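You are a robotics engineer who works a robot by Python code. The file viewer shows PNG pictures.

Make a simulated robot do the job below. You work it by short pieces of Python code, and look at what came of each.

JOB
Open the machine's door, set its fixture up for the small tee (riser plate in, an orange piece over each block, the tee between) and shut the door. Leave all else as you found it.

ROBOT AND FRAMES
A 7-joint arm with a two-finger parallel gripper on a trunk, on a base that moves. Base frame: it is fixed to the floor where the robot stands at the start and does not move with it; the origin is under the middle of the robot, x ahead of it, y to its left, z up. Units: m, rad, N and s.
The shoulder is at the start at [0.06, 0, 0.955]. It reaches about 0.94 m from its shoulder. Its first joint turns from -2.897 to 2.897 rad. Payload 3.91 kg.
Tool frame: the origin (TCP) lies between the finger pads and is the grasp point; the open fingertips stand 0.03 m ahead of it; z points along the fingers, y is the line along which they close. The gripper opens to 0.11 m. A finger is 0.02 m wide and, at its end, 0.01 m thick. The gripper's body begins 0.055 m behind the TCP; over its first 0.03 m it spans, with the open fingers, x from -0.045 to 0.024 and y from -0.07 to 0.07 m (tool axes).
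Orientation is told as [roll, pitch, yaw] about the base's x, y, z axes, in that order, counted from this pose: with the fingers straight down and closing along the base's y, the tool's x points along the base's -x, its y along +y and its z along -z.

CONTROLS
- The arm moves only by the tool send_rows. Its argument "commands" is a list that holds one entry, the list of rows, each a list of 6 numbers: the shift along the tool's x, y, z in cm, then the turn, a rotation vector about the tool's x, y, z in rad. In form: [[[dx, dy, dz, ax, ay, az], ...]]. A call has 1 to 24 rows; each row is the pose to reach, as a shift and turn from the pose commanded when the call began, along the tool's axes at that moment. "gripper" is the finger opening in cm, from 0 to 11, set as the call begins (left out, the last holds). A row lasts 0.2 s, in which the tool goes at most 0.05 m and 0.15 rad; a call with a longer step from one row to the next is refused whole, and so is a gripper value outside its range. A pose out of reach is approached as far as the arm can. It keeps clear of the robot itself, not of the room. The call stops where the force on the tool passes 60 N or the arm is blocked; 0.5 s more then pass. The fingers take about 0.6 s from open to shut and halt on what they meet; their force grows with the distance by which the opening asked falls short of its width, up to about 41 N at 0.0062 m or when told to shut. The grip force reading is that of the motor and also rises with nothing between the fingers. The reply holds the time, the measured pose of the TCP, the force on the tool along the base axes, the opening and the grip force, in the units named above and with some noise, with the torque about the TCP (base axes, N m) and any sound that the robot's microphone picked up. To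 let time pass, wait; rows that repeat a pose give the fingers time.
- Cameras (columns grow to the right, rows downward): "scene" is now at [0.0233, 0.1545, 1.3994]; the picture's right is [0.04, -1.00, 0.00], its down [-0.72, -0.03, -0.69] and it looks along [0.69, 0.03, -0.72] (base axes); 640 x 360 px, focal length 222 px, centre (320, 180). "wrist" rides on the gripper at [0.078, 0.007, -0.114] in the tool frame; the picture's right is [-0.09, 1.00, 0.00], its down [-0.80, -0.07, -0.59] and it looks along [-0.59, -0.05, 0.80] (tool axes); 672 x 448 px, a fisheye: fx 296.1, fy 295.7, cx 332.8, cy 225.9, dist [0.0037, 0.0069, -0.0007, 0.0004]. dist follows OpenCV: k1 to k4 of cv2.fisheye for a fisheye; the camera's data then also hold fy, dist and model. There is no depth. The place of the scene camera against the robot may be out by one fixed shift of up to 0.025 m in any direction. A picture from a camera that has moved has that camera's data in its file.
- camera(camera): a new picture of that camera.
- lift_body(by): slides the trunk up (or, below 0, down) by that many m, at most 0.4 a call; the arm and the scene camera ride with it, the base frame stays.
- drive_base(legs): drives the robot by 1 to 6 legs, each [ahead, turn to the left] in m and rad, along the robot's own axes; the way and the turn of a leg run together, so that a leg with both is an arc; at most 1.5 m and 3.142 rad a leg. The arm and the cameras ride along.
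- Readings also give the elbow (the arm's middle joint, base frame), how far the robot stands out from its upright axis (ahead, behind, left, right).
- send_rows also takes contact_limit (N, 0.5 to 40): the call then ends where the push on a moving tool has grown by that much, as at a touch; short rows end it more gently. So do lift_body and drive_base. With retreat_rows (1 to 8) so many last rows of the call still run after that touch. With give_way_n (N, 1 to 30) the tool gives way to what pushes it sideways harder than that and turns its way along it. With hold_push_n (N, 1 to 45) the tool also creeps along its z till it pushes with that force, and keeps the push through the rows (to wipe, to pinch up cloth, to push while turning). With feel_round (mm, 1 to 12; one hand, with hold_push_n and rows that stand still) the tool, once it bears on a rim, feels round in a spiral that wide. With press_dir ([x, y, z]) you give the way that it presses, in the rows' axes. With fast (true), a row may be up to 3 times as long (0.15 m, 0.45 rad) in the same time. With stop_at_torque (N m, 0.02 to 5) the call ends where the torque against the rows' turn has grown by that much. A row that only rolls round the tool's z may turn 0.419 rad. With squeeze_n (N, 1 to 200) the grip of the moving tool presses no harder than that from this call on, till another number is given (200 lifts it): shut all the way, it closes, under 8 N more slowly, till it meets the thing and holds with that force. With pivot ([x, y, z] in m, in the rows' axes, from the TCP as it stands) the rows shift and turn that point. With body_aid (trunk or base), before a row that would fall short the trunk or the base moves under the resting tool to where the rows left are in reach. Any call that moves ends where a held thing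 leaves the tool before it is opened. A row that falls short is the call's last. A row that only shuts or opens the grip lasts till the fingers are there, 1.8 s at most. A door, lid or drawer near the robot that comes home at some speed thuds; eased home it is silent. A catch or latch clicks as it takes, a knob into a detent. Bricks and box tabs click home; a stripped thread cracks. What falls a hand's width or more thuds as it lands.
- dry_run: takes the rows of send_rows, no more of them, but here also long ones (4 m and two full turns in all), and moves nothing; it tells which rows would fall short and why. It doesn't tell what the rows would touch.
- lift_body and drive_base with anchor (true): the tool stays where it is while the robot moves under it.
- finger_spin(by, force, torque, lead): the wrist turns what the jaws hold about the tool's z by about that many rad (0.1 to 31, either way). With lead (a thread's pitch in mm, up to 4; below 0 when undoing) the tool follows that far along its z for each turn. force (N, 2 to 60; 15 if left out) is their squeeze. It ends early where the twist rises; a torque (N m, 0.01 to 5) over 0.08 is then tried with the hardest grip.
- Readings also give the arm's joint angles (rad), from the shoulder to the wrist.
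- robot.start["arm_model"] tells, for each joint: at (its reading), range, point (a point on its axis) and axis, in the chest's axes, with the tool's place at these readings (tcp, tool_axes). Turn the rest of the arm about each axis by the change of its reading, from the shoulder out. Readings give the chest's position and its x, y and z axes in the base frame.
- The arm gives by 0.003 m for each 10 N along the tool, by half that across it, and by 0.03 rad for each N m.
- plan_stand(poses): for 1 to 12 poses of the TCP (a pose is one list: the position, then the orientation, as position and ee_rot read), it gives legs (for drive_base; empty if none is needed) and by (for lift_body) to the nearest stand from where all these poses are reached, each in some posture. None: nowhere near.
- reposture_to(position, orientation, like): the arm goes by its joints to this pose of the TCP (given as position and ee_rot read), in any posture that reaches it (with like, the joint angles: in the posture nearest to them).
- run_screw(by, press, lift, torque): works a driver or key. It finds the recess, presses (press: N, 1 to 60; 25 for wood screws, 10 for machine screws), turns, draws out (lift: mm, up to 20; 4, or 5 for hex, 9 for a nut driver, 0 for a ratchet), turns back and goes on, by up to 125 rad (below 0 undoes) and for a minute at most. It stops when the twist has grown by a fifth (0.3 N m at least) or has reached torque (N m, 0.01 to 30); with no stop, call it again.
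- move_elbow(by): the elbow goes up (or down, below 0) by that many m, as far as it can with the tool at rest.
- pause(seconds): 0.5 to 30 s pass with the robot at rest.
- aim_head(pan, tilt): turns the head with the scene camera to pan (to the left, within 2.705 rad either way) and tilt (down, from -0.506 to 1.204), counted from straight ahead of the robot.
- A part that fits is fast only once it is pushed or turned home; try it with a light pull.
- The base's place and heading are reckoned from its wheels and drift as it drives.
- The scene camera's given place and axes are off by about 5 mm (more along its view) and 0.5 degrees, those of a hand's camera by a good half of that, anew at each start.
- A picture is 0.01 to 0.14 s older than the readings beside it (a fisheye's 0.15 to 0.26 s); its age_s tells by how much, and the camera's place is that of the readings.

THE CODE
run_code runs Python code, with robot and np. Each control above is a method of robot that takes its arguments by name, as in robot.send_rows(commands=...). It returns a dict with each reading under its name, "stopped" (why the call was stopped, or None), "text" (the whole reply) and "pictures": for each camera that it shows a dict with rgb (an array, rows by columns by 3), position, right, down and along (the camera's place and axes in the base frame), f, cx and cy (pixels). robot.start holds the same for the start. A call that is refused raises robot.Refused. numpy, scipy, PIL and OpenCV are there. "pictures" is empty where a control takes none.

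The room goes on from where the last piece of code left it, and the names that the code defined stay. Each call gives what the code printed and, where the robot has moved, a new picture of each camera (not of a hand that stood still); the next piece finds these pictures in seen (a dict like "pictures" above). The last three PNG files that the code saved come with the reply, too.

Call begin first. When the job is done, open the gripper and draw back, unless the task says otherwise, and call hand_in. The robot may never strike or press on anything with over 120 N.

Request:
begin()

```text
The code runs in /workdir/runs/start0.
clock: 0.0
position: [0.2477, 0.3292, 1.1496]
ee_rot: [-0.001, 0.0, 0.0]
contact_force: [0.1, -0.3, 0.8]
ft_torque: [0.0, -0.01, 0.01]
grip_width: 0.1102
gripper_force: 0.1
joint angles: [-0.965, -0.028, 0.087, 1.663, 0.002, 1.506, 1.052]
elbow: [0.0715, 0.0241, 1.3355]
trunk travel left (down, up): [-0.4, 0.21]
robot x, y, heading: [0.0018, -0.0031, -0.005]
stands out: [0.3, 0.25, 0.4, 0.258]
chest position: [-0.0001, 0.0011, 0.958]
chest axes: [[1.0, -0.0001, 0.0], [0.0001, 1.0, -0.0001], [0.0, 0.0001, 1.0]]
head pan, tilt: [0.044, 0.81]
at 0 s; pictures: scene, wrist
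```

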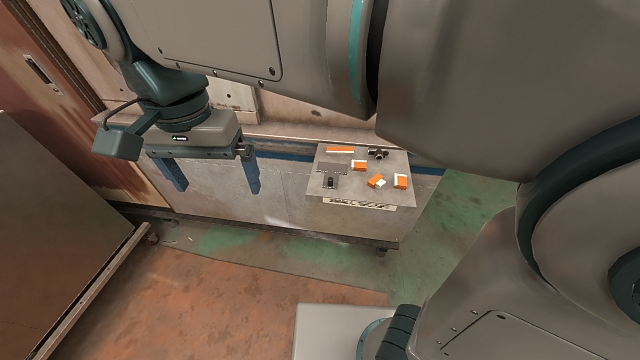

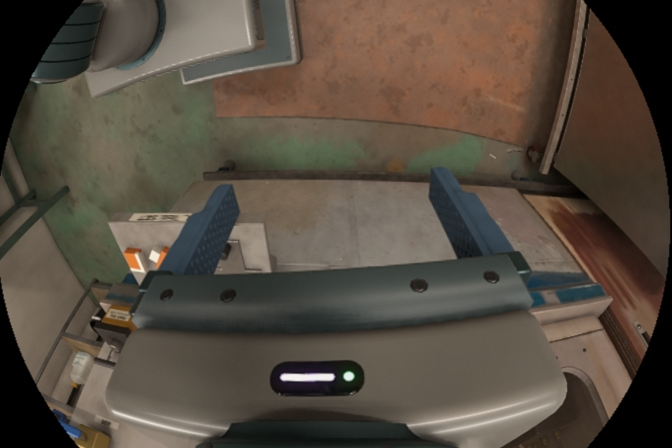

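```python
import json
s=robot.start
for k,v in s.items():
    if k not in('pictures','text'): print(k,v)
for n,p in s['pictures'].items():
    print(n,{k:v for k,v in p.items() if k!='rgb'})
print([m for m in dir(robot) if not m.startswith('_')])
```

```text
stopped None
clock 0.0
position [0.2477, 0.3292, 1.1496]
ee_rot [-0.001, 0.0, 0.0]
contact_force [0.1, -0.3, 0.8]
ft_torque [0.0, -0.01, 0.01]
grip_width 0.1102
gripper_force 0.1
joint angles [-0.965, -0.028, 0.087, 1.663, 0.002, 1.506, 1.052]
elbow [0.0715, 0.0241, 1.3355]
trunk travel left (down, up) [-0.4, 0.21]
robot x, y, heading [0.0018, -0.0031, -0.005]
stands out [0.3, 0.25, 0.4, 0.258]
chest position [-0.0001, 0.0011, 0.958]
chest axes [[1.0, -0.0001, 0.0], [0.0001, 1.0, -0.0001], [0.0, 0.0001, 1.0]]
head pan, tilt [0.044, 0.81]
arm_model {'at': [-0.96517, -0.0281, 0.08762, 1.66243, 0.00244, 1.50709, 1.05261], 'range': [[-2.86234, 2.86234], [-1.46608, 2.05949], [-2.56563, 2.56563], [0.03491, 2.56563], [-2.86234, 2.86234], [-2.00713, 2.00713], [-3.00197, 3.00197]], 'point': [[0.06, -0.0001, -0.1629], [0.06, -0.0001, -0.0029], [0.0582, -0.0028, 0.111], [0.0726, 0.0239, 0.378], [0.1291, 0.1231, 0.4086], [0.2467, 0.3295, 0.3934], [0.2467, 0.3295, 0.3234]], 'axis': [[0.0, 0.0001, -1.0], [-0.8222, 0.5693, 0.0001], [-0.016, -0.0232, 0.9996], [-0.8688, 0.4951, -0.0024], [0.4943, 0.867, -0.0636], [-0.8687, 0.4953, 0.0], [0.0, 0.0001, -1.0]], 'slides': [False, False, False, False, False, False, False], 'tcp': [0.2467, 0.3295, 0.1884], 'tool_axes': [[-1.0, -0.0001, 0.0], [-0.0001, 1.0, 0.0001], [0.0, 0.0001, -1.0]]}
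scene {'position': array([0.0233, 0.1545, 1.3994]), 'right': array([ 4.340e-02, -9.991e-01,  1.000e-04]), 'down': array([-0.7232, -0.0315, -0.6899]), 'along': array([ 0.6893,  0.0299, -0.7239]), 'f': 222.0, 'cx': 320.0, 'cy': 180.0, 'age_s': 0.076}
wrist {'position': array([0.171 , 0.3376, 1.2619]), 'right': array([0.0877, 0.9961, 0.0011]), 'down': array([ 0.8002, -0.0712,  0.5955]), 'along': array([ 0.5934, -0.0513, -0.8033]), 'f': 296.1, 'cx': 332.8, 'cy': 225.9, 'fy': 295.7, 'dist': array([ 0.0037,  0.0069, -0.0007,  0.0004]), 'model': 'fisheye', 'age_s': 0.257}
['Refused', 'start']
at 0 s; pictures: none, as the robot has not moved
```

```python
from PIL import Image
import cv2
def save(p,name,scale=1,crop=None):
    im=p['rgb'] if isinstance(p,dict) else p
    if crop: im=im[crop[1]:crop[3],crop[0]:crop[2]]
    im=Image.fromarray(np.ascontiguousarray(im))
    if scale!=1: im=im.resize((int(im.width*scale),int(im.height*scale)),Image.LANCZOS)
    im.save(name)
ims=[]
for pan,tilt in [(0,0.2),(0.9,0.3),(-0.9,0.3),(0.4,0.4)]:
    r=robot.aim_head(pan=pan,tilt=tilt)
    r=robot.camera(camera='scene')
    ims.append(r['pictures']['scene']['rgb'])
save(np.vstack([np.hstack(ims[:2]),np.hstack(ims[2:])]),'a.png')
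print(r['text'])
```

```text
taken
at 7 s; pictures: scene, wrist, a.png
```

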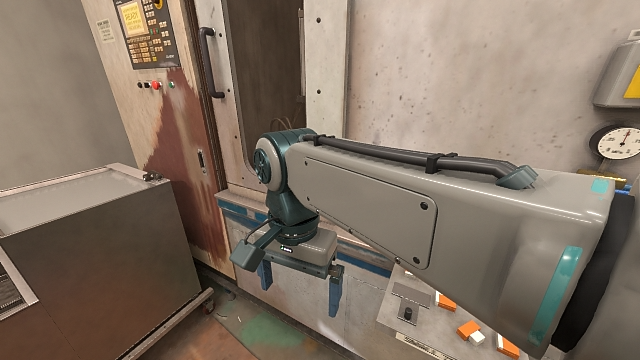

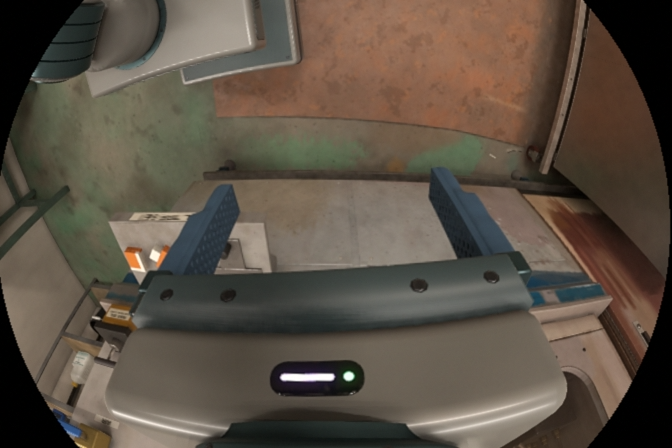

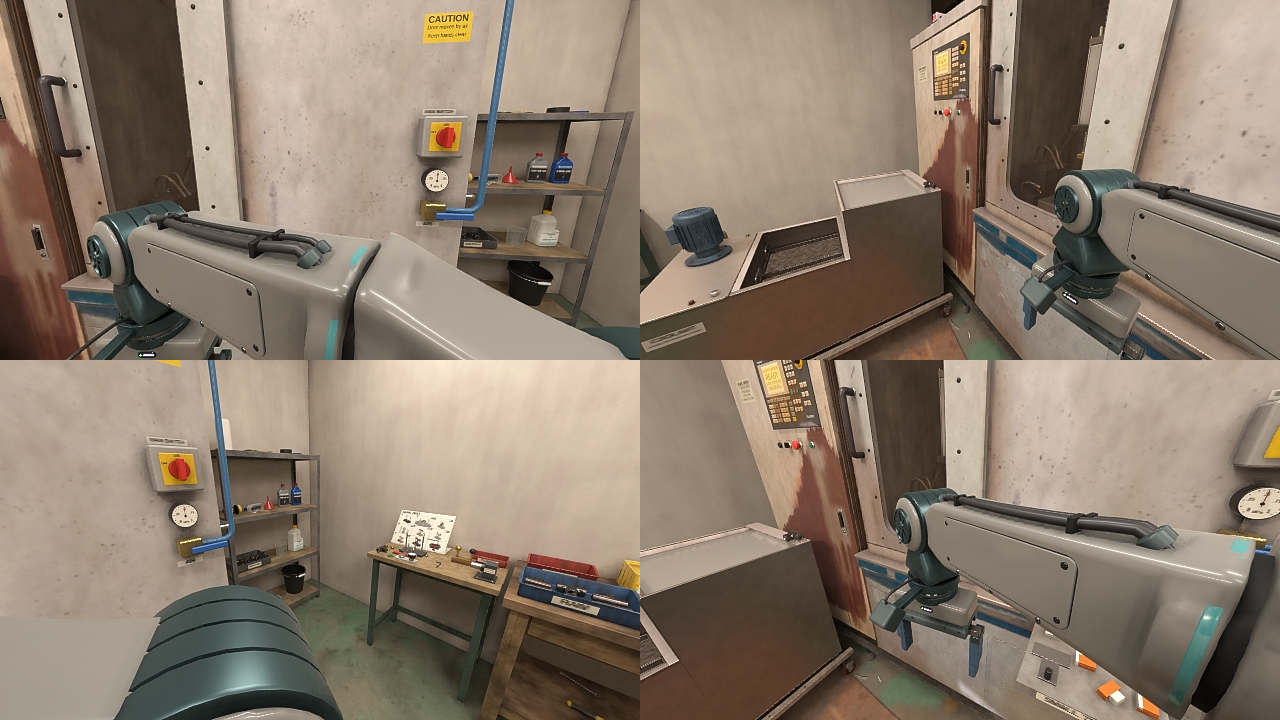

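```python
def look(pan,tilt):
    robot.aim_head(pan=pan,tilt=tilt)
    return robot.camera(camera='scene')['pictures']['scene']
p=look(0.75,0.0); save(p,'a.png',3,(150,0,500,300))
p2=look(-0.45,0.0); save(p2,'b.png',3,(150,0,500,300))
p3=look(0.3,-0.2); save(p3,'c.png',2)
```

```text
at 12 s; pictures: scene, wrist, a.png, b.png, c.png
```

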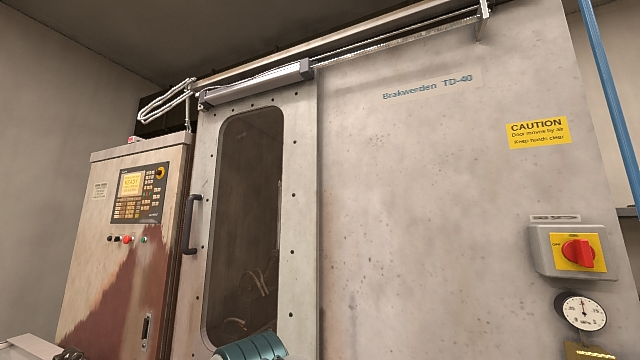

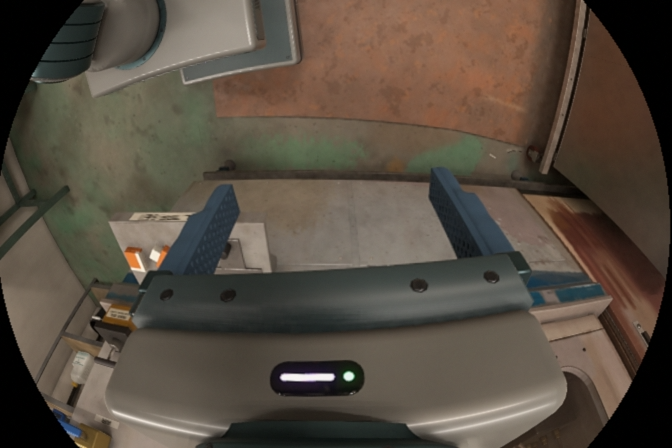

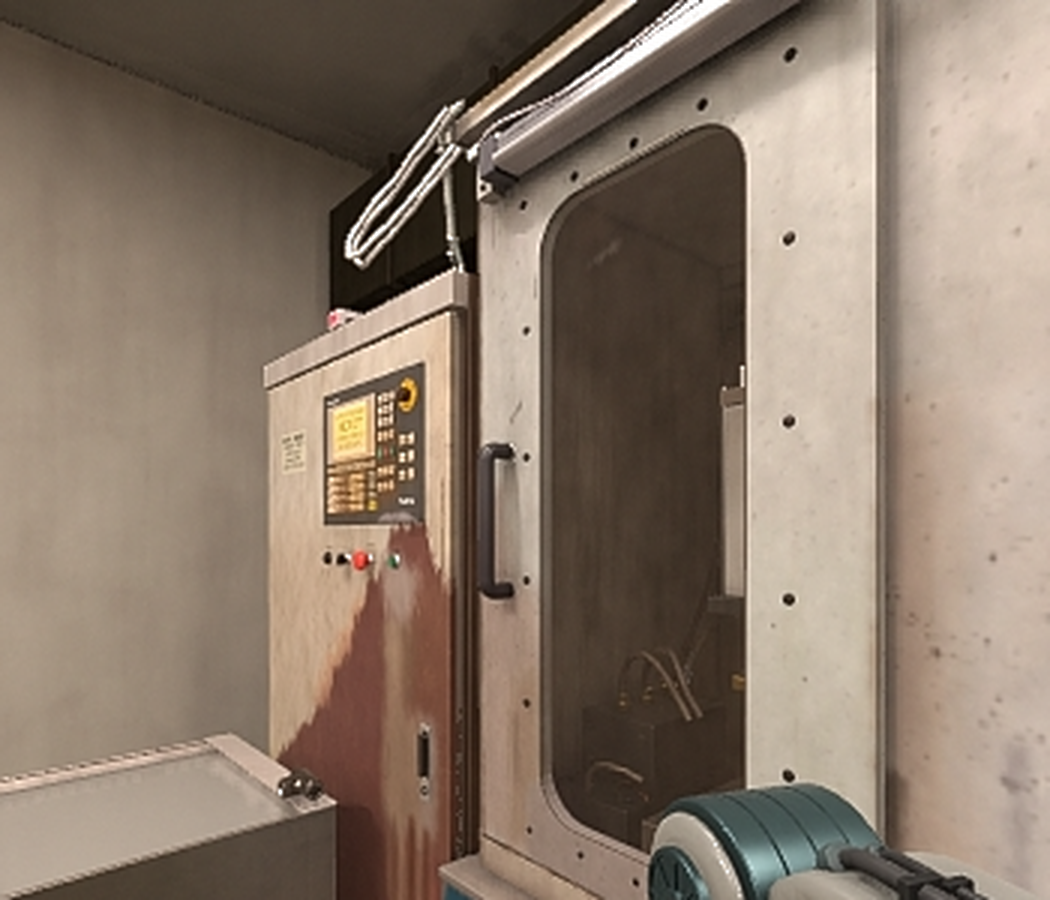

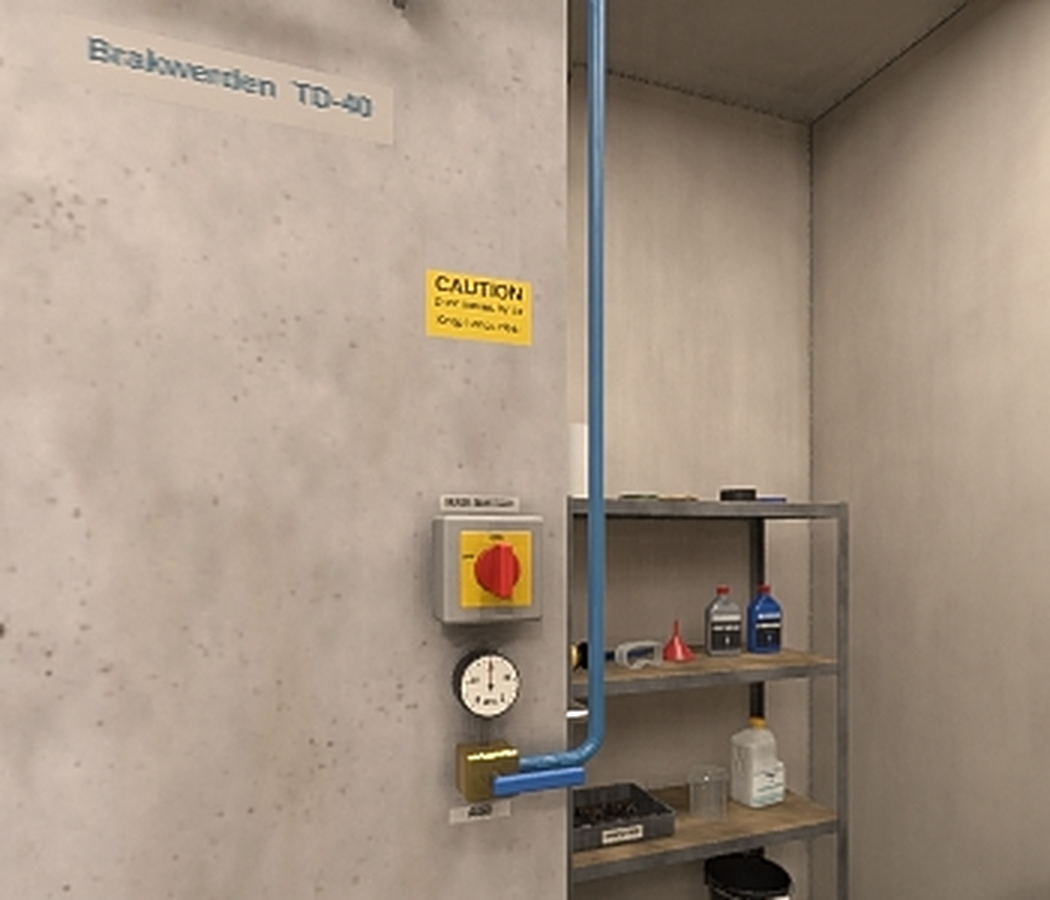

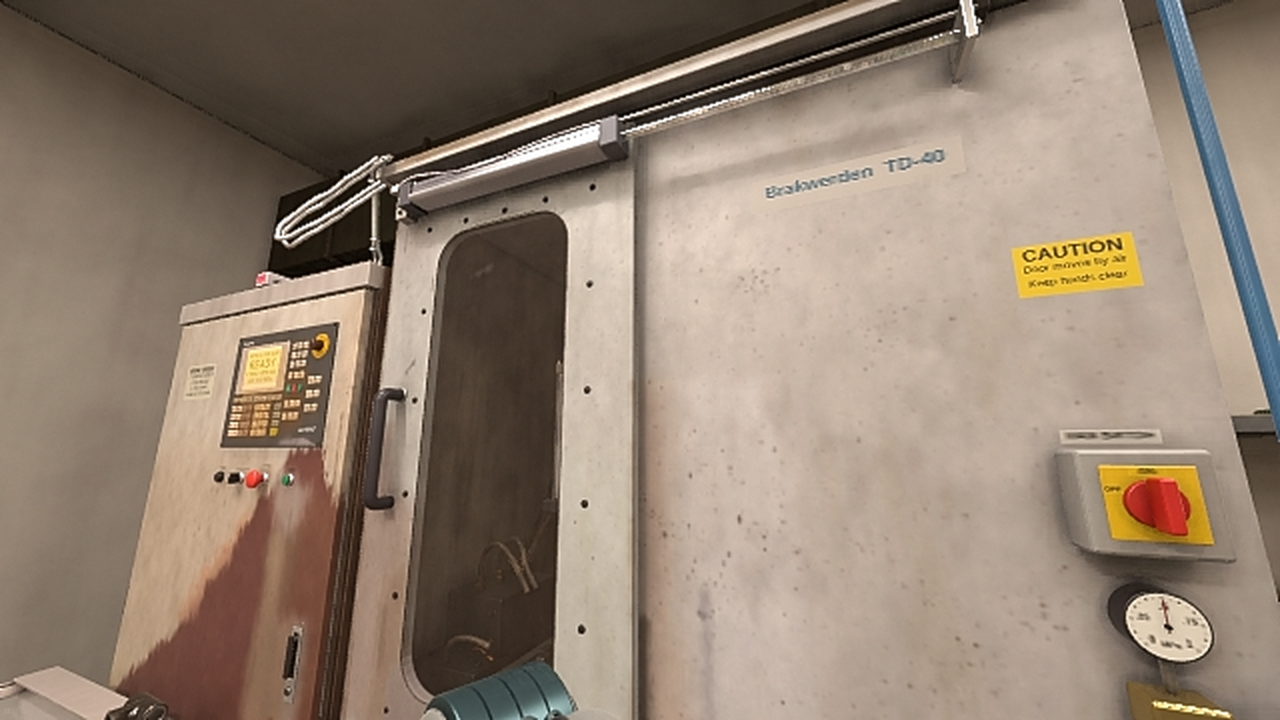

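```python
def ray(p,u,v):
    if p.get('model')=='fisheye':
        K=np.array([[p['f'],0,p['cx']],[0,p['fy'],p['cy']],[0,0,1.]])
        x=(u-p['cx'])/p['f']; y=(v-p['cy'])/p['fy']
        td=np.hypot(x,y); th=td; k=p['dist']
        for i in range(20):
            th=td/(1+k[0]*th**2+k[1]*th**4+k[2]*th**6+k[3]*th**8)
        if td<1e-9: d=np.array([0,0,1.])
        else: d=np.array([x/td*np.sin(th),y/td*np.sin(th),np.cos(th)])
    else:
        d=np.array([(u-p['cx'])/p['f'],(v-p['cy'])/p['f'],1.])
    w=d[0]*np.array(p['right'])+d[1]*np.array(p['down'])+d[2]*np.array(p['along'])
    return np.array(p['position'],float),w/np.linalg.norm(w)
def proj(p,X):
    X=np.atleast_2d(np.array(X,float))-np.array(p['position'])
    c=np.stack([X@np.array(p['right']),X@np.array(p['down']),X@np.array(p['along'])],1)
    if p.get('model')=='fisheye':
        r=np.hypot(c[:,0],c[:,1]); th=np.arctan2(r,c[:,2]); k=p['dist']
        td=th*(1+k[0]*th**2+k[1]*th**4+k[2]*th**6+k[3]*th**8)
        r=np.maximum(r,1e-12)
        o=np.stack([p['cx']+p['f']*td*c[:,0]/r,p['cy']+p['fy']*td*c[:,1]/r],1)
    else:
        o=np.stack([p['cx']+p['f']*c[:,0]/c[:,2],p['cy']+p['f']*c[:,1]/c[:,2]],1)
    return o[0] if len(o)==1 else o
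def onz(p,u,v,z=0):
    o,d=ray(p,u,v); return o+d*(z-o[2])/d[2]
def onplane(p,u,v,P0,n):
    o,d=ray(p,u,v); n=np.array(n,float); return o+d*((np.array(P0)-o)@n)/(d@n)
def tri(*obs):
    A=np.zeros((3,3));b=np.zeros(3);R=[]
    for p,u,v in obs:
        o,d=ray(p,u,v);M=np.eye(3)-np.outer(d,d);A+=M;b+=M@o;R.append((o,M))
    X=np.linalg.solve(A,b)
    return X,[round(float(np.linalg.norm(M@(X-o))),4) for o,M in R]
np.set_printoptions(precision=4,suppress=True,linewidth=160)
P={}
for i,(pan,tilt) in enumerate([(1.0,0.7),(1.9,0.6),(2.7,0.6),(-2.7,0.6),(-1.8,0.6),(-1.0,0.6)]):
    P[i]=look(pan,tilt)
save(np.vstack([np.hstack([P[2*j]['rgb'],P[2*j+1]['rgb']]) for j in range(3)]),'a.png')
save(P[0],'b.png',2)
```

```text
at 24 s; pictures: scene, wrist, a.png, b.png
```

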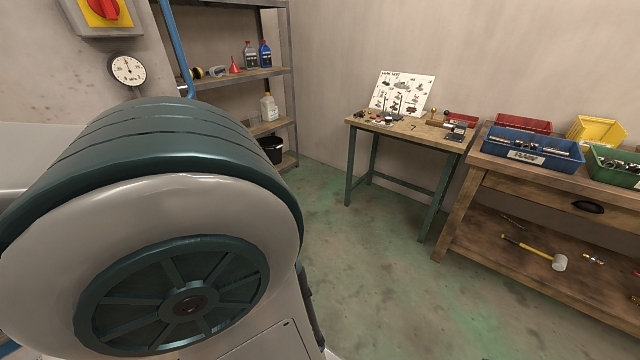

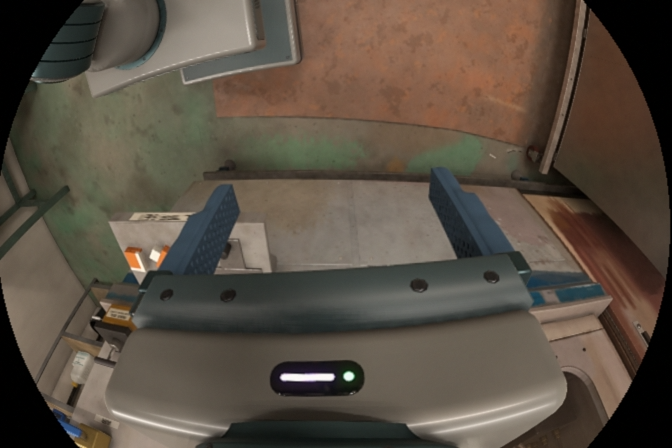

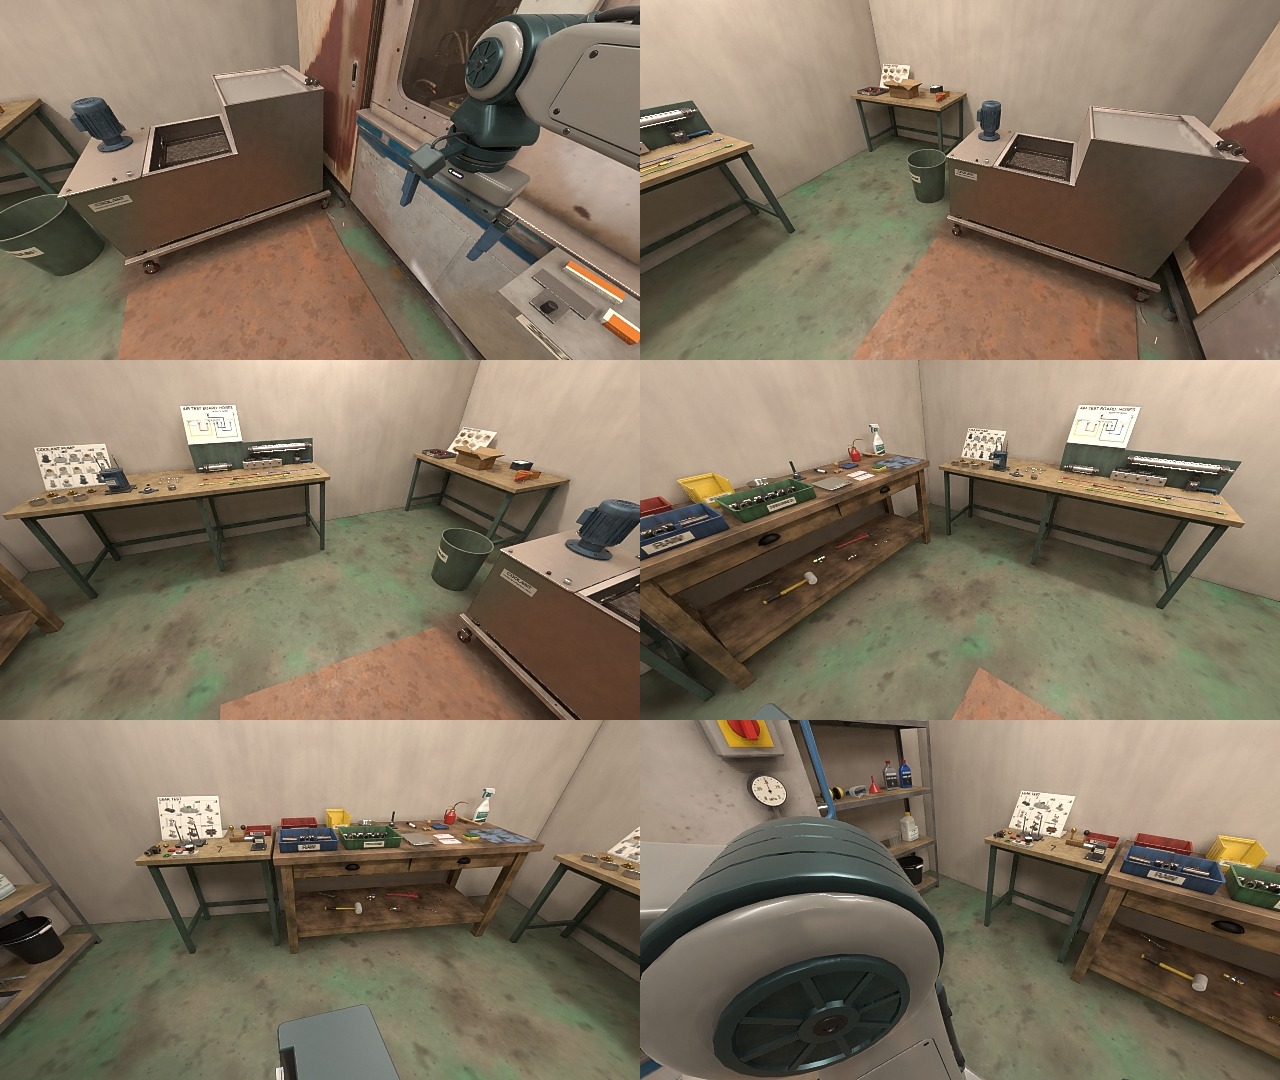

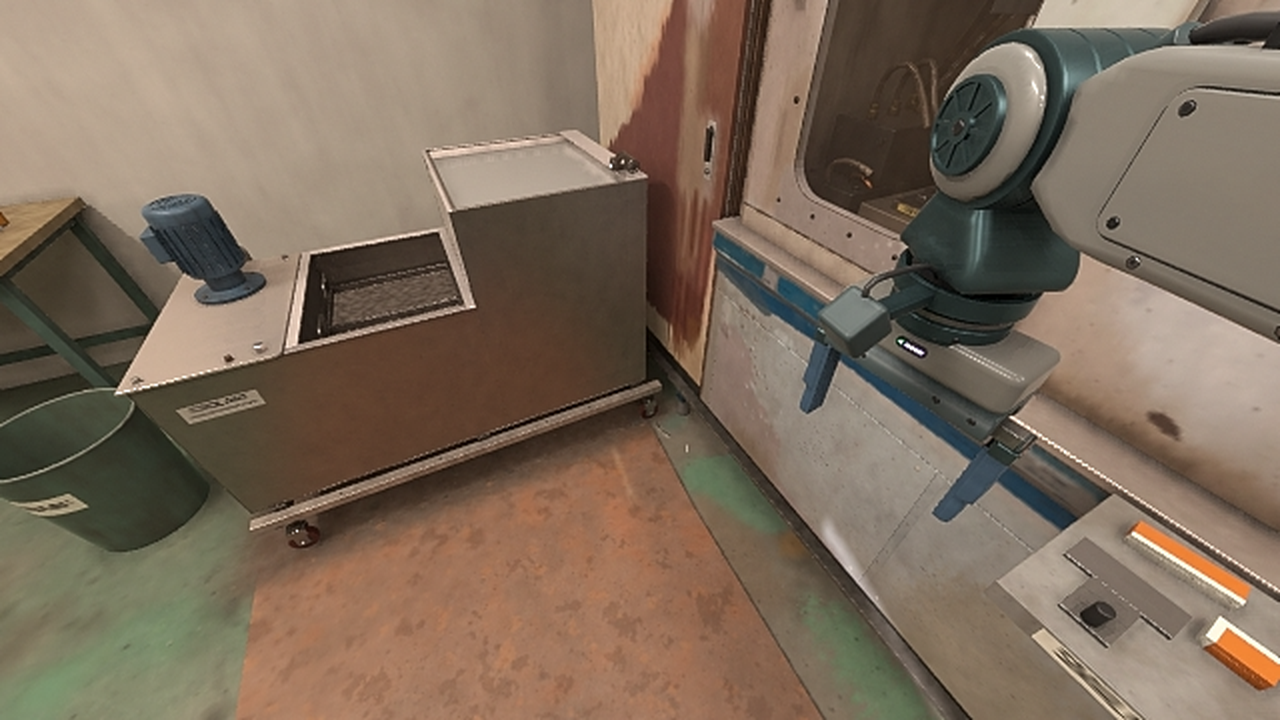

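```python
p=P[0]
for n,(u,v) in dict(wheelL=(303/2,545/2),wheelR=(648/2,415/2),mach1=(700/2,425/2),mach2=(925/2,718/2),mat1=(650/2,420/2),mat2=(820/2,718/2),foot=(683/2,413/2)).items():
    print(n,onz(p,u,v,0))
p=robot.start['pictures']['scene']
for n,(u,v) in dict(foot=(382,254),b1=(170,222),b2=(395,249),mat1=(160,246),mat2=(388,291)).items():
    print(n,onz(p,u,v,0))
pw=robot.start['pictures']['wrist']
print('shelf corner', tri((p,305,195),(pw,264,222)), tri((p,416,205),(pw,108,222)))
```

```text
wheelL [-0.5619  1.4523  0.    ]
wheelR [0.7163 1.3219 0.    ]
mach1 [0.8688 1.1565 0.    ]
mach2 [0.734  0.0832 0.    ]
mat1 [0.7076 1.2933 0.    ]
mat2 [0.5113 0.226  0.    ]
foot [0.85 1.25 0.  ]
foot [ 0.6987 -0.2264  0.    ]
b1 [0.8801 1.2993 0.    ]
b2 [ 0.738  -0.3189  0.    ]
mat1 [ 0.6906  1.27   -0.    ]
mat2 [ 0.4698 -0.2277  0.    ]
shelf corner (array([0.4143, 0.2146, 0.9191]), [0.005, 0.005]) (array([ 0.3877, -0.0837,  0.9213]), [0.0075, 0.0075])
at 24 s; pictures: none, as the robot has not moved
```

```python
PA=look(0.85,0.0)
r=robot.drive_base(legs=[[-0.12,0],[0,1.35],[0.6,0]])
print(r['text'])
PB=look(-0.6,0.0)
save(PA,'a.png',2); save(PB,'b.png',2)
```

```text
clock: 34.5
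position: [-0.305, 0.8954, 1.1518]
ee_rot: [-0.001, 0.0, 1.409]
contact_force: [0.0, 0.7, 0.3]
ft_torque: [-0.01, -0.01, 0.0]
grip_width: 0.1102
gripper_force: 0.0
joint angles: [-0.965, -0.028, 0.089, 1.658, 0.002, 1.513, 1.052]
elbow: [-0.0319, 0.6745, 1.3358]
trunk travel left (down, up): [-0.4, 0.21]
robot x, y, heading: [-0.0212, 0.5982, 1.409]
stands out: [0.3, 0.257, 0.4, 0.258]
chest position: [-0.0203, 0.5979, 0.958]
chest axes: [[0.1611, 0.9869, -0.0001], [-0.9869, 0.1611, -0.0002], [-0.0001, 0.0001, 1.0]]
head pan, tilt: [0.848, 0.0]
at 36 s; pictures: scene, wrist, a.png, b.png
```

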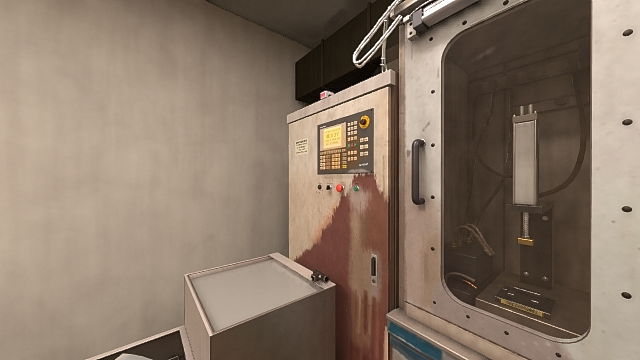

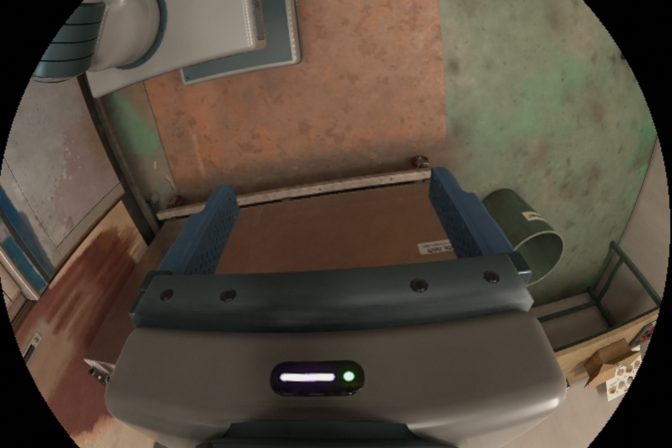

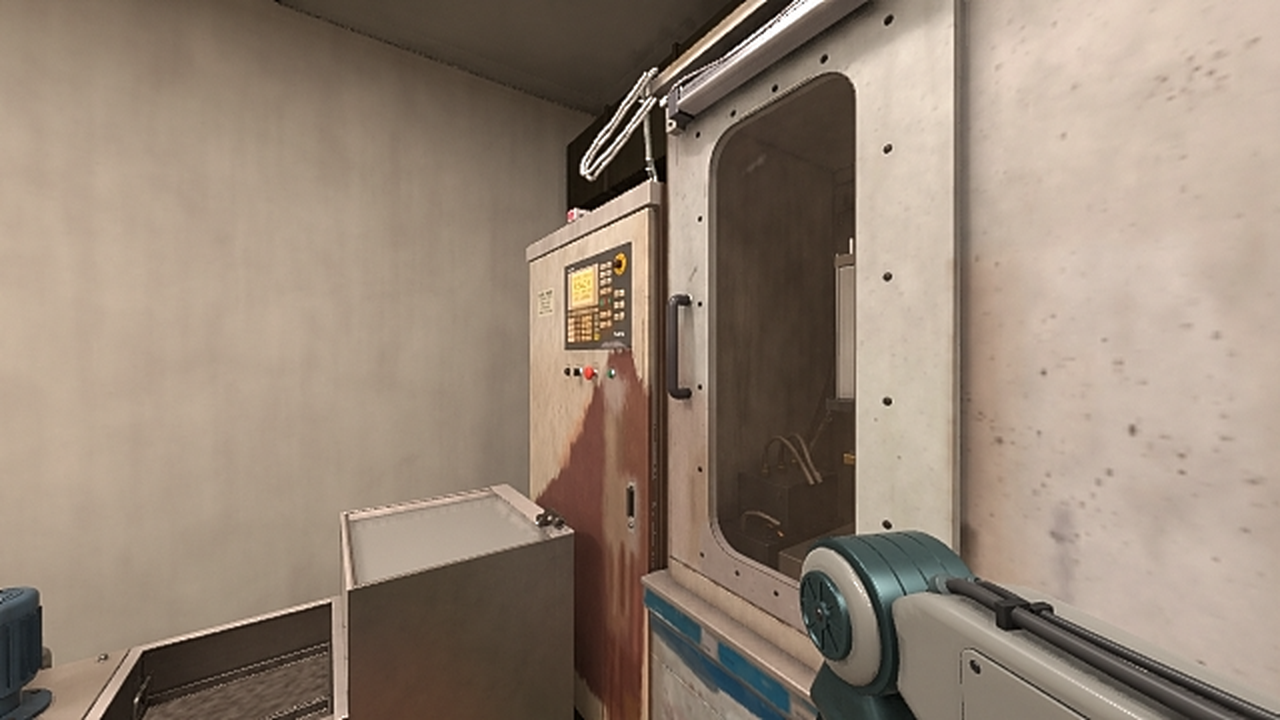

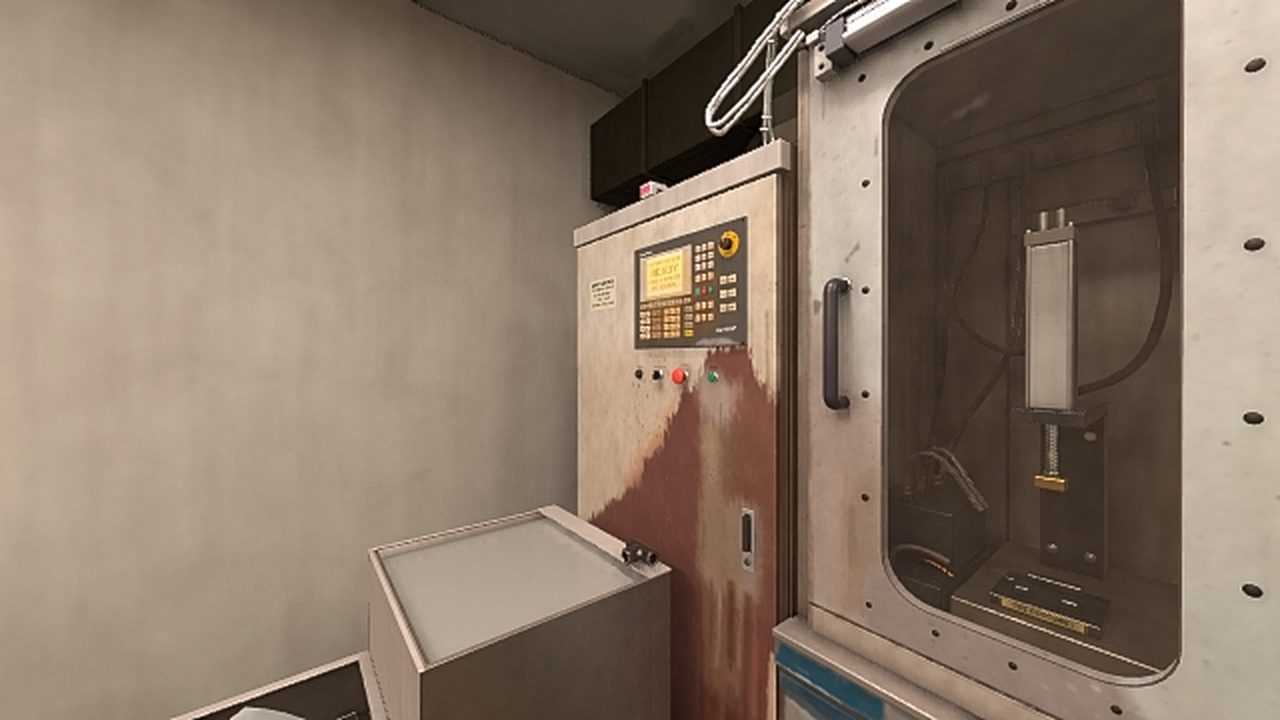

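```python
pts=dict(green=((612,373),(713,377)),red=((589,373),(679,376)),b2=((577,372),(657,375)),b1=((567,371),(639,374)),
 handletop=((683,299),(843,285)),screwA=((700,387),(866,394)),screwB=((887,401),(1254,418)),tankc=((573,531),(670,568)),tankc2=((345,590),(424,668)),tankc3=((341,512),(369,549)),
 cabtopL=((527,247),(574,230)),cabtopR=((651,181),(781,140)),ledge=((643,578),(774,629)))
for n,(a,b) in pts.items():
    print(n,*tri((PA,a[0]/2,a[1]/2),(PB,b[0]/2,b[1]/2)))
print(PA['position'],PB['position'])
```

```text
green [0.8798 1.372  1.4482] [0.0021, 0.0021]
red [0.8696 1.4862 1.447 ] [0.0009, 0.0009]
b2 [0.8975 1.6022 1.4469] [0.0015, 0.0015]
b1 [0.9237 1.7118 1.4475] [0.0021, 0.0021]
handletop [0.8135 0.9982 1.6439] [0.0004, 0.0004]
screwA [0.8363 0.9624 1.4254] [0.0004, 0.0004]
screwB [0.7766 0.5138 1.4257] [0.0005, 0.0005]
tankc [0.7611 1.4201 0.9525] [0.0049, 0.0049]
tankc2 [0.1632 1.446  0.9633] [0.0048, 0.0048]
tankc3 [0.2469 2.1921 0.9226] [0.0137, 0.0137]
cabtopL [0.9981 2.1894 2.0377] [0.006, 0.006]
cabtopR [0.8446 1.1506 1.9965] [0.0039, 0.0039]
ledge [0.8146 1.1509 0.888 ] [0.0042, 0.0042]
[0.0019 0.2391 1.4929] [-0.0987  0.6321  1.4929]
at 36 s; pictures: none, as the robot has not moved
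```

```python
from scipy.spatial.transform import Rotation as Rot, Slerp
R0=np.diag([-1.,1,-1])
def rpy2R(e): return Rot.from_euler('xyz',e).as_matrix()@R0
def R2rpy(R): return Rot.from_matrix(R@R0).as_euler('xyz')
S={}
def upd(r):
    S['r']=r
    if 'position' in r:
        S['p']=np.array(r['position'],float); S['R']=rpy2R(r['ee_rot'])
    return r
def brief(r=None):
    r=r or S['r']
    print('t',r.get('clock'),'pos',r.get('position'),'rot',r.get('ee_rot'),'F',r.get('contact_force'),'T',r.get('ft_torque'),'w',r.get('grip_width'),'gf',r.get('gripper_force'),'stopped',r.get('stopped'))
    print('   q',r.get('joint angles'),'elbow',r.get('elbow'),'base',r.get('robot x, y, heading'),'trunk',r.get('trunk travel left (down, up)'))
    known=('clock','position','ee_rot','contact_force','ft_torque','grip_width','gripper_force','joint angles','elbow','trunk travel','robot x','stands out','chest','head pan')
    for l in r['text'].split('\n'):
        if not l.startswith(known): print('   >>',l)
def drive(legs,**k):
    r=upd(robot.drive_base(legs=legs,**k)); brief(r); return r
r=drive([[0,-0.65],[0.47,0]])
PC=look(0.0,0.0)
save(PC,'a.png',3,(150,40,500,300))
```

```text
t 41.0 pos [0.278, 1.3245, 1.1525] rot [0.0, -0.001, 0.747] F [-0.8, -0.2, 0.0] T [0.01, -0.02, 0.01] w 0.1102 gf 0.1 stopped None
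   q [-0.963, -0.028, 0.089, 1.653, 0.003, 1.517, 1.051] elbow [0.3563, 0.9833, 1.3377] base [0.3205, 0.9146, 0.753] trunk [-0.4, 0.21]
at 42 s; pictures: scene, wrist, a.png
```

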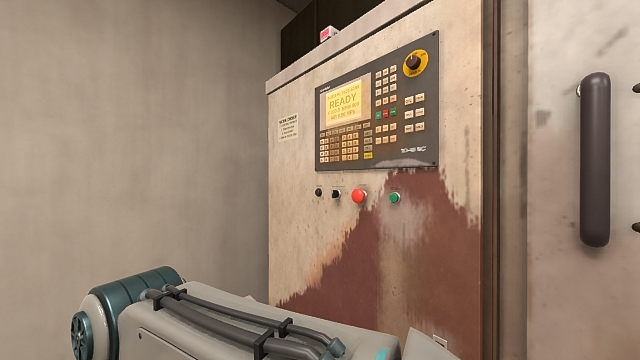

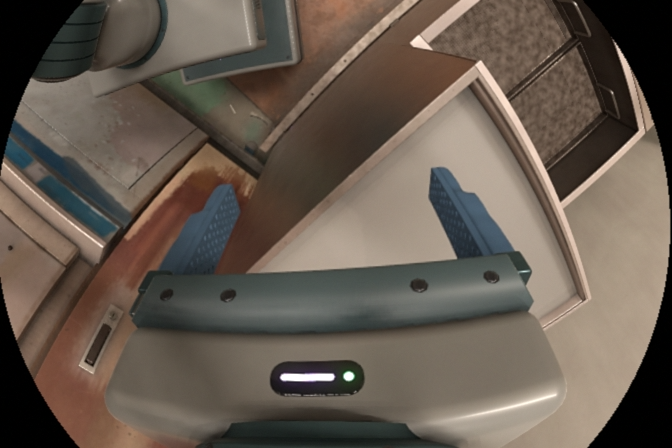

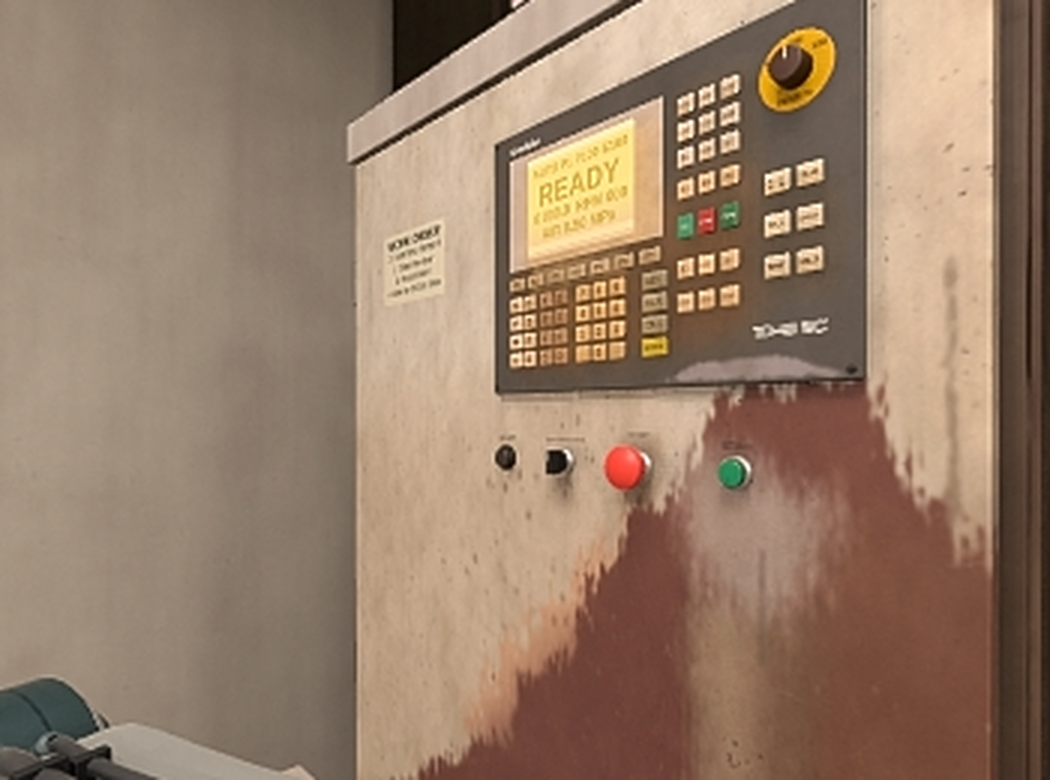

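```python
def rel(p,R,p0=None,Rr=None):
    p0=S['p'] if p0 is None else p0; Rr=S['R'] if Rr is None else Rr
    return list(map(float,np.r_[Rr.T@(np.array(p)-p0)*100,Rot.from_matrix(Rr.T@R).as_rotvec()]))
def path_rows(wps,step=0.04,astep=0.12,p0=None,Rr=None):
    p0=S['p'] if p0 is None else p0; Rr=S['R'] if Rr is None else Rr
    out=[];pa,Ra=p0,Rr
    for p,R in wps:
        p=np.array(p,float); R=Ra if R is None else R
        rv=Rot.from_matrix(Ra.T@R).as_rotvec()
        n=max(1,int(np.ceil(max(np.linalg.norm(p-pa)/step,np.linalg.norm(rv)/astep)-1e-9)))
        for i in range(1,n+1):
            out.append((pa+(p-pa)*i/n,Ra@Rot.from_rotvec(rv*i/n).as_matrix()))
        pa,Ra=p,R
    return out
def dry(wps):
    rows=[rel(p,S['R'] if R is None else R) for p,R in wps]
    r=robot.dry_run(commands=[rows]); print(r['text']); return r
def go(p=None,R=None,step=0.04,astep=0.12,wps=None,quiet=False,**k):
    if wps is None: wps=[(S['p'] if p is None else p,R)]
    pts=path_rows(wps,step,astep)
    while pts:
        ch,pts=pts[:24],pts[24:]
        r=upd(robot.send_rows(commands=[[rel(a,b) for a,b in ch]],**k))
        if r['stopped']: break
        if np.linalg.norm(S['p']-ch[-1][0])>0.02: print('fell short',S['p']-ch[-1][0]); break
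    if not quiet: brief(r)
    return r
def wcam(): return robot.camera(camera='wrist')['pictures']['wrist']
def scam(): return robot.camera(camera='scene')['pictures']['scene']
r=upd(robot.lift_body(by=0.2)); brief()
YAW=-0.12
Rv=rpy2R([0,-0.95,0.1])
dry([([0.5,1.4,1.5],rpy2R([0,-0.5,0.4])),([0.66,1.5,1.58],Rv)])
```

```text
t 45.4 pos [0.2778, 1.3245, 1.3544] rot [0.001, 0.0, 0.749] F [0.0, -0.1, -0.2] T [-0.02, 0.03, -0.03] w 0.1102 gf 0.0 stopped None
   q [-1.012, -0.028, 0.042, 1.644, 0.002, 1.525, 1.052] elbow [0.3573, 0.9805, 1.5348] base [0.3205, 0.9145, 0.753] trunk [-0.6, 0.01]
would fall short: row 2 (row 2: the arm is stretched; short by 0.059 m and 0.157 rad; no clear posture reaches the last pose from here; it does with the base 0.2 m ahead and 0.0 to the left; it does with the tool turned by [0.244, -0.349, 0.297] rad about the base axes; with body_aid the robot looks for a place from which the rows are in reach)
at 45 s; pictures: scene, wrist
```

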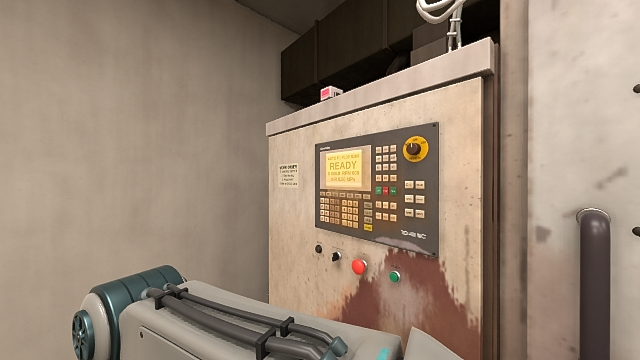

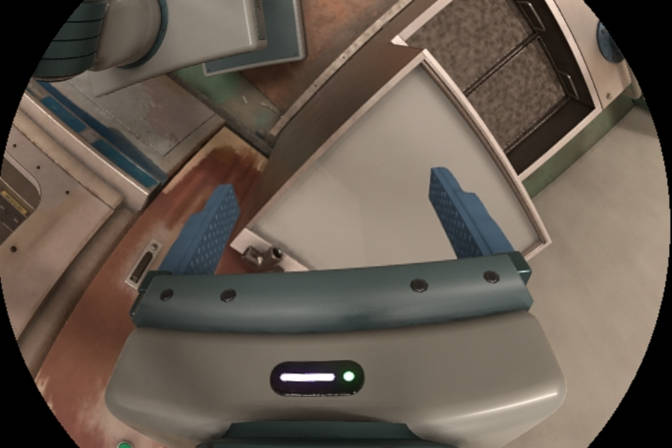

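```python
AM=robot.start['arm_model']
Q0=np.array(AM['at']);AX=np.array(AM['axis']);AX/=np.linalg.norm(AX,axis=1)[:,None];PT=np.array(AM['point']);RG=np.array(AM['range'])
TCP0=np.array(AM['tcp']);TR0=np.array(AM['tool_axes']).T
def fk_chest(q):
    R=np.eye(3);t=np.zeros(3);pts=[]
    for i in range(7):
        pts.append(R@PT[i]+t)
        Ri=Rot.from_rotvec(AX[i]*(q[i]-Q0[i])).as_matrix()
        t=R@(PT[i]-Ri@PT[i])+t;R=R@Ri
    return R@TCP0+t,R@TR0,np.array(pts)
def chest(r=None):
    r=r or S['r']
    return np.array(r['chest position']),np.array(r['chest axes']).T
def fk(q,ch=None):
    c,C=ch or chest(); p,R,pts=fk_chest(q)
    return c+C@p,C@R,pts@C.T+c
from scipy.optimize import least_squares
def ik(p,R,q0,ch=None,w=0.01):
    ch=ch or chest()
    def f(q):
        a,b,_=fk(q,ch); return np.r_[(a-p),0.3*Rot.from_matrix(R.T@b).as_rotvec(),w*0.1*(q-q0)]
    s=least_squares(f,np.clip(q0,RG[:,0]+0.03,RG[:,1]-0.03),bounds=(RG[:,0]+0.02,RG[:,1]-0.02))
    return s.x,np.linalg.norm(s.fun[:6])
print(fk(S['r']['joint angles']),S['p'])
for p,e in [([0.66,1.45,1.56],[0,-1.15,0.4]),([0.68,1.45,1.5],[0,-1.15,0.3]),([0.7,1.5,1.5],[0,-1.3,0.4])]:
    dry([([0.5,1.4,1.45],rpy2R([0,-0.6,0.6])),(p,rpy2R(e))])
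```

```text
(array([0.2771, 1.3238, 1.3514]), array([[-0.7318, -0.6815, -0.0008],
       [-0.6815,  0.7318,  0.0002],
       [ 0.0005,  0.0007, -1.    ]]), array([[0.3645, 0.9554, 0.9937],
       [0.3645, 0.9554, 1.1537],
       [0.3651, 0.9523, 1.2676],
       [0.3577, 0.9818, 1.5346],
       [0.3317, 1.0923, 1.5673],
       [0.2773, 1.3238, 1.5564],
       [0.2772, 1.3238, 1.4864]])) [0.2778 1.3245 1.3544]
every row is in reach
every row is in reach
every row is in reach
at 45 s; pictures: scene, wrist
```

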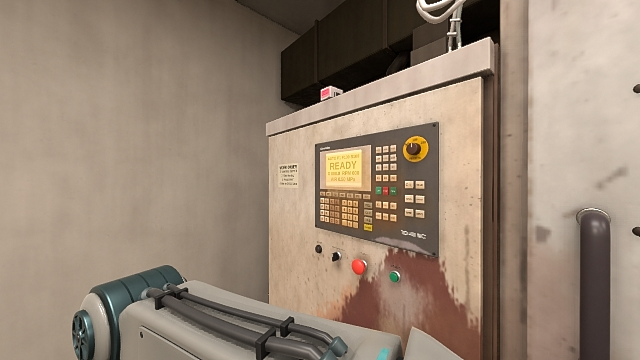

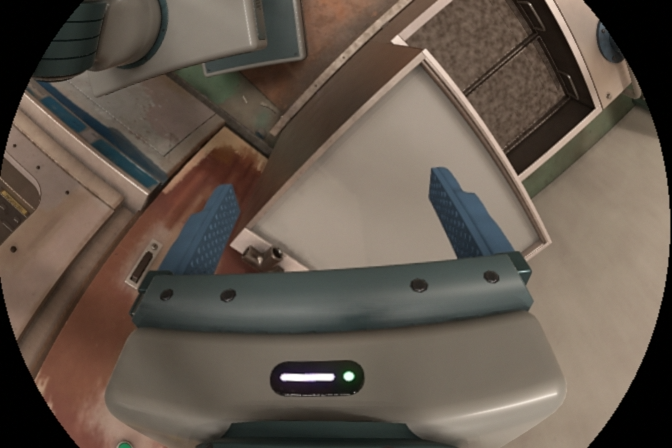

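```python
r=go(wps=[([0.5,1.4,1.45],rpy2R([0,-0.6,0.6])),([0.72,1.47,1.5],rpy2R([0,-1.2,0.3]))])
W1=wcam()
def savew(p,name,scale=2,crop=None):
    im=p['rgb']
    if crop: im=im[crop[1]:crop[3],crop[0]:crop[2]]
    save(im[::-1,::-1],name,scale)
savew(W1,'a.png',2)
```

```text
t 49.2 pos [0.7199, 1.4692, 1.4973] rot [-0.004, -1.2, 0.302] F [0.0, 1.5, 0.7] T [-0.01, 0.02, -0.01] w 0.1102 gf 0.0 stopped None
   q [-0.651, 0.29, -0.265, 1.223, -0.974, 0.941, 1.189] elbow [0.3986, 1.0946, 1.508] base [0.3205, 0.9145, 0.753] trunk [-0.6, 0.01]
   >> joints allow a turn about the tool's z of: [1.92, -4.189]
at 49 s; pictures: scene, wrist, a.png
```

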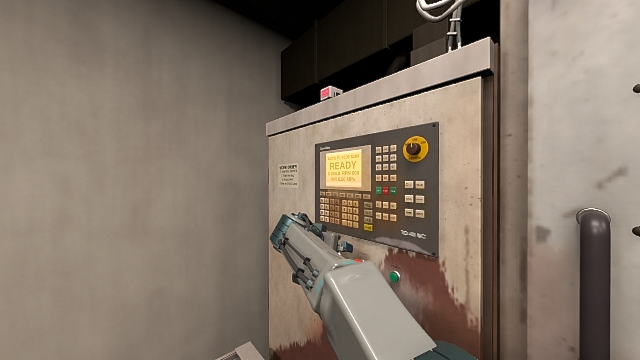

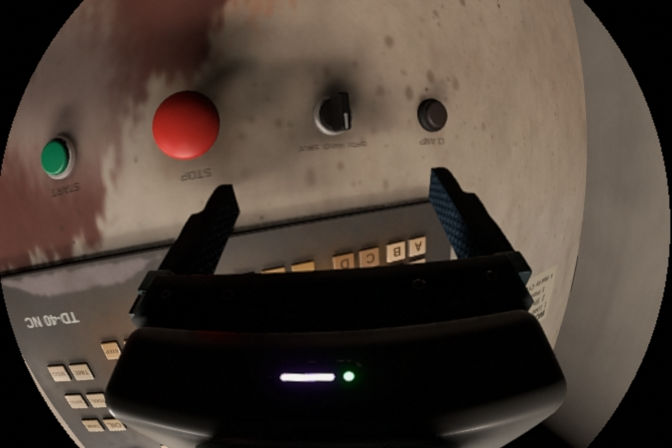

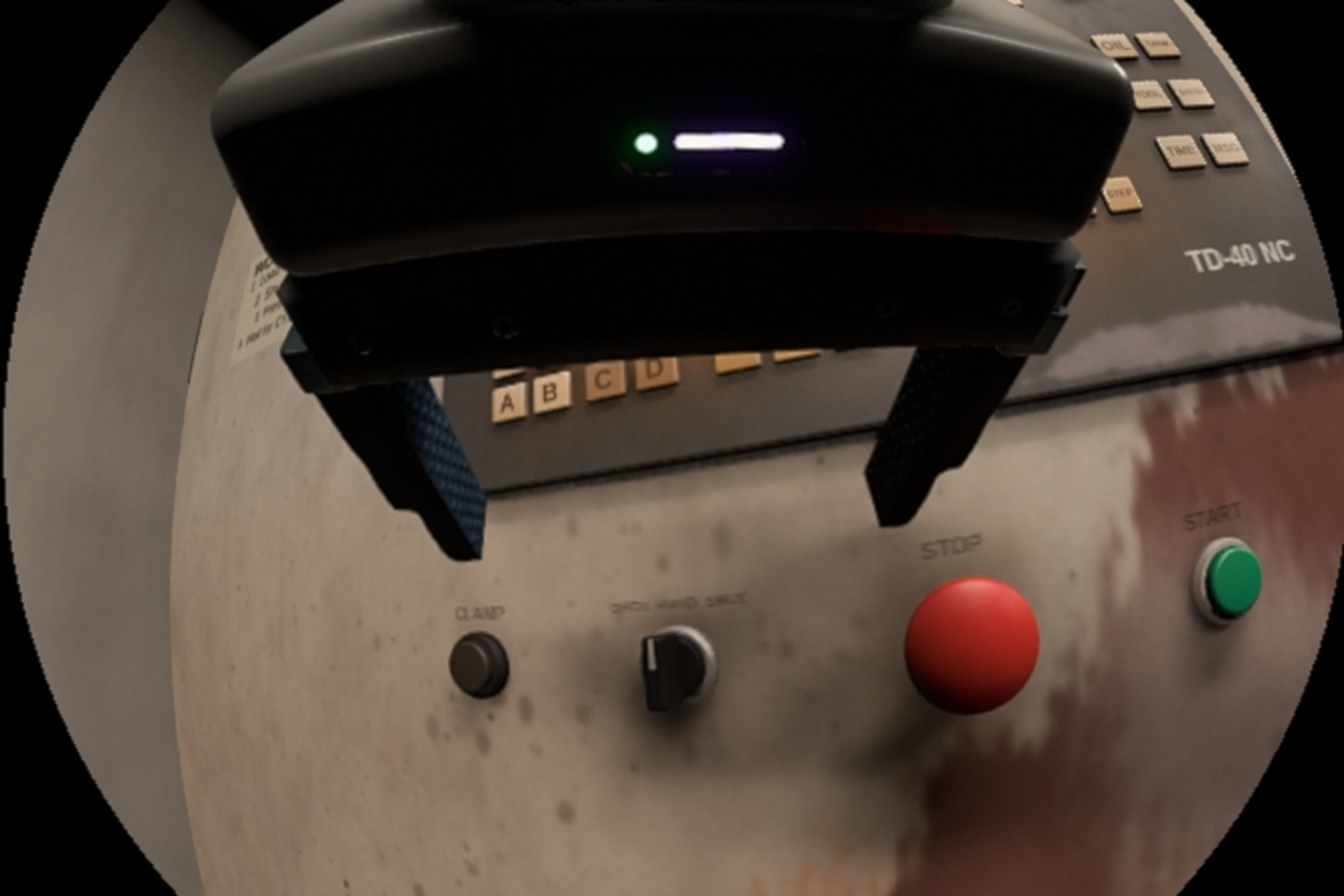

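```python
savew(W1,'b.png',5,(280,80,460,170))
r=go([0.72,1.56,1.62],rpy2R([0,-1.75,0.75]))
W2=wcam(); savew(W2,'a.png',2)
```

```text
t 51.0 pos [0.7193, 1.5594, 1.6198] rot [-3.133, -1.39, -2.4] F [0.3, 0.2, 0.6] T [0.0, 0.0, 0.02] w 0.1102 gf 0.0 stopped None
   q [-0.674, 0.38, -0.424, 1.079, -1.566, 0.295, 1.67] elbow [0.4071, 1.1224, 1.4953] base [0.3205, 0.9145, 0.753] trunk [-0.6, 0.01]
   >> joints allow a turn about the tool's z of: [1.222, -4.712]
at 51 s; pictures: scene, wrist, b.png, a.png
```

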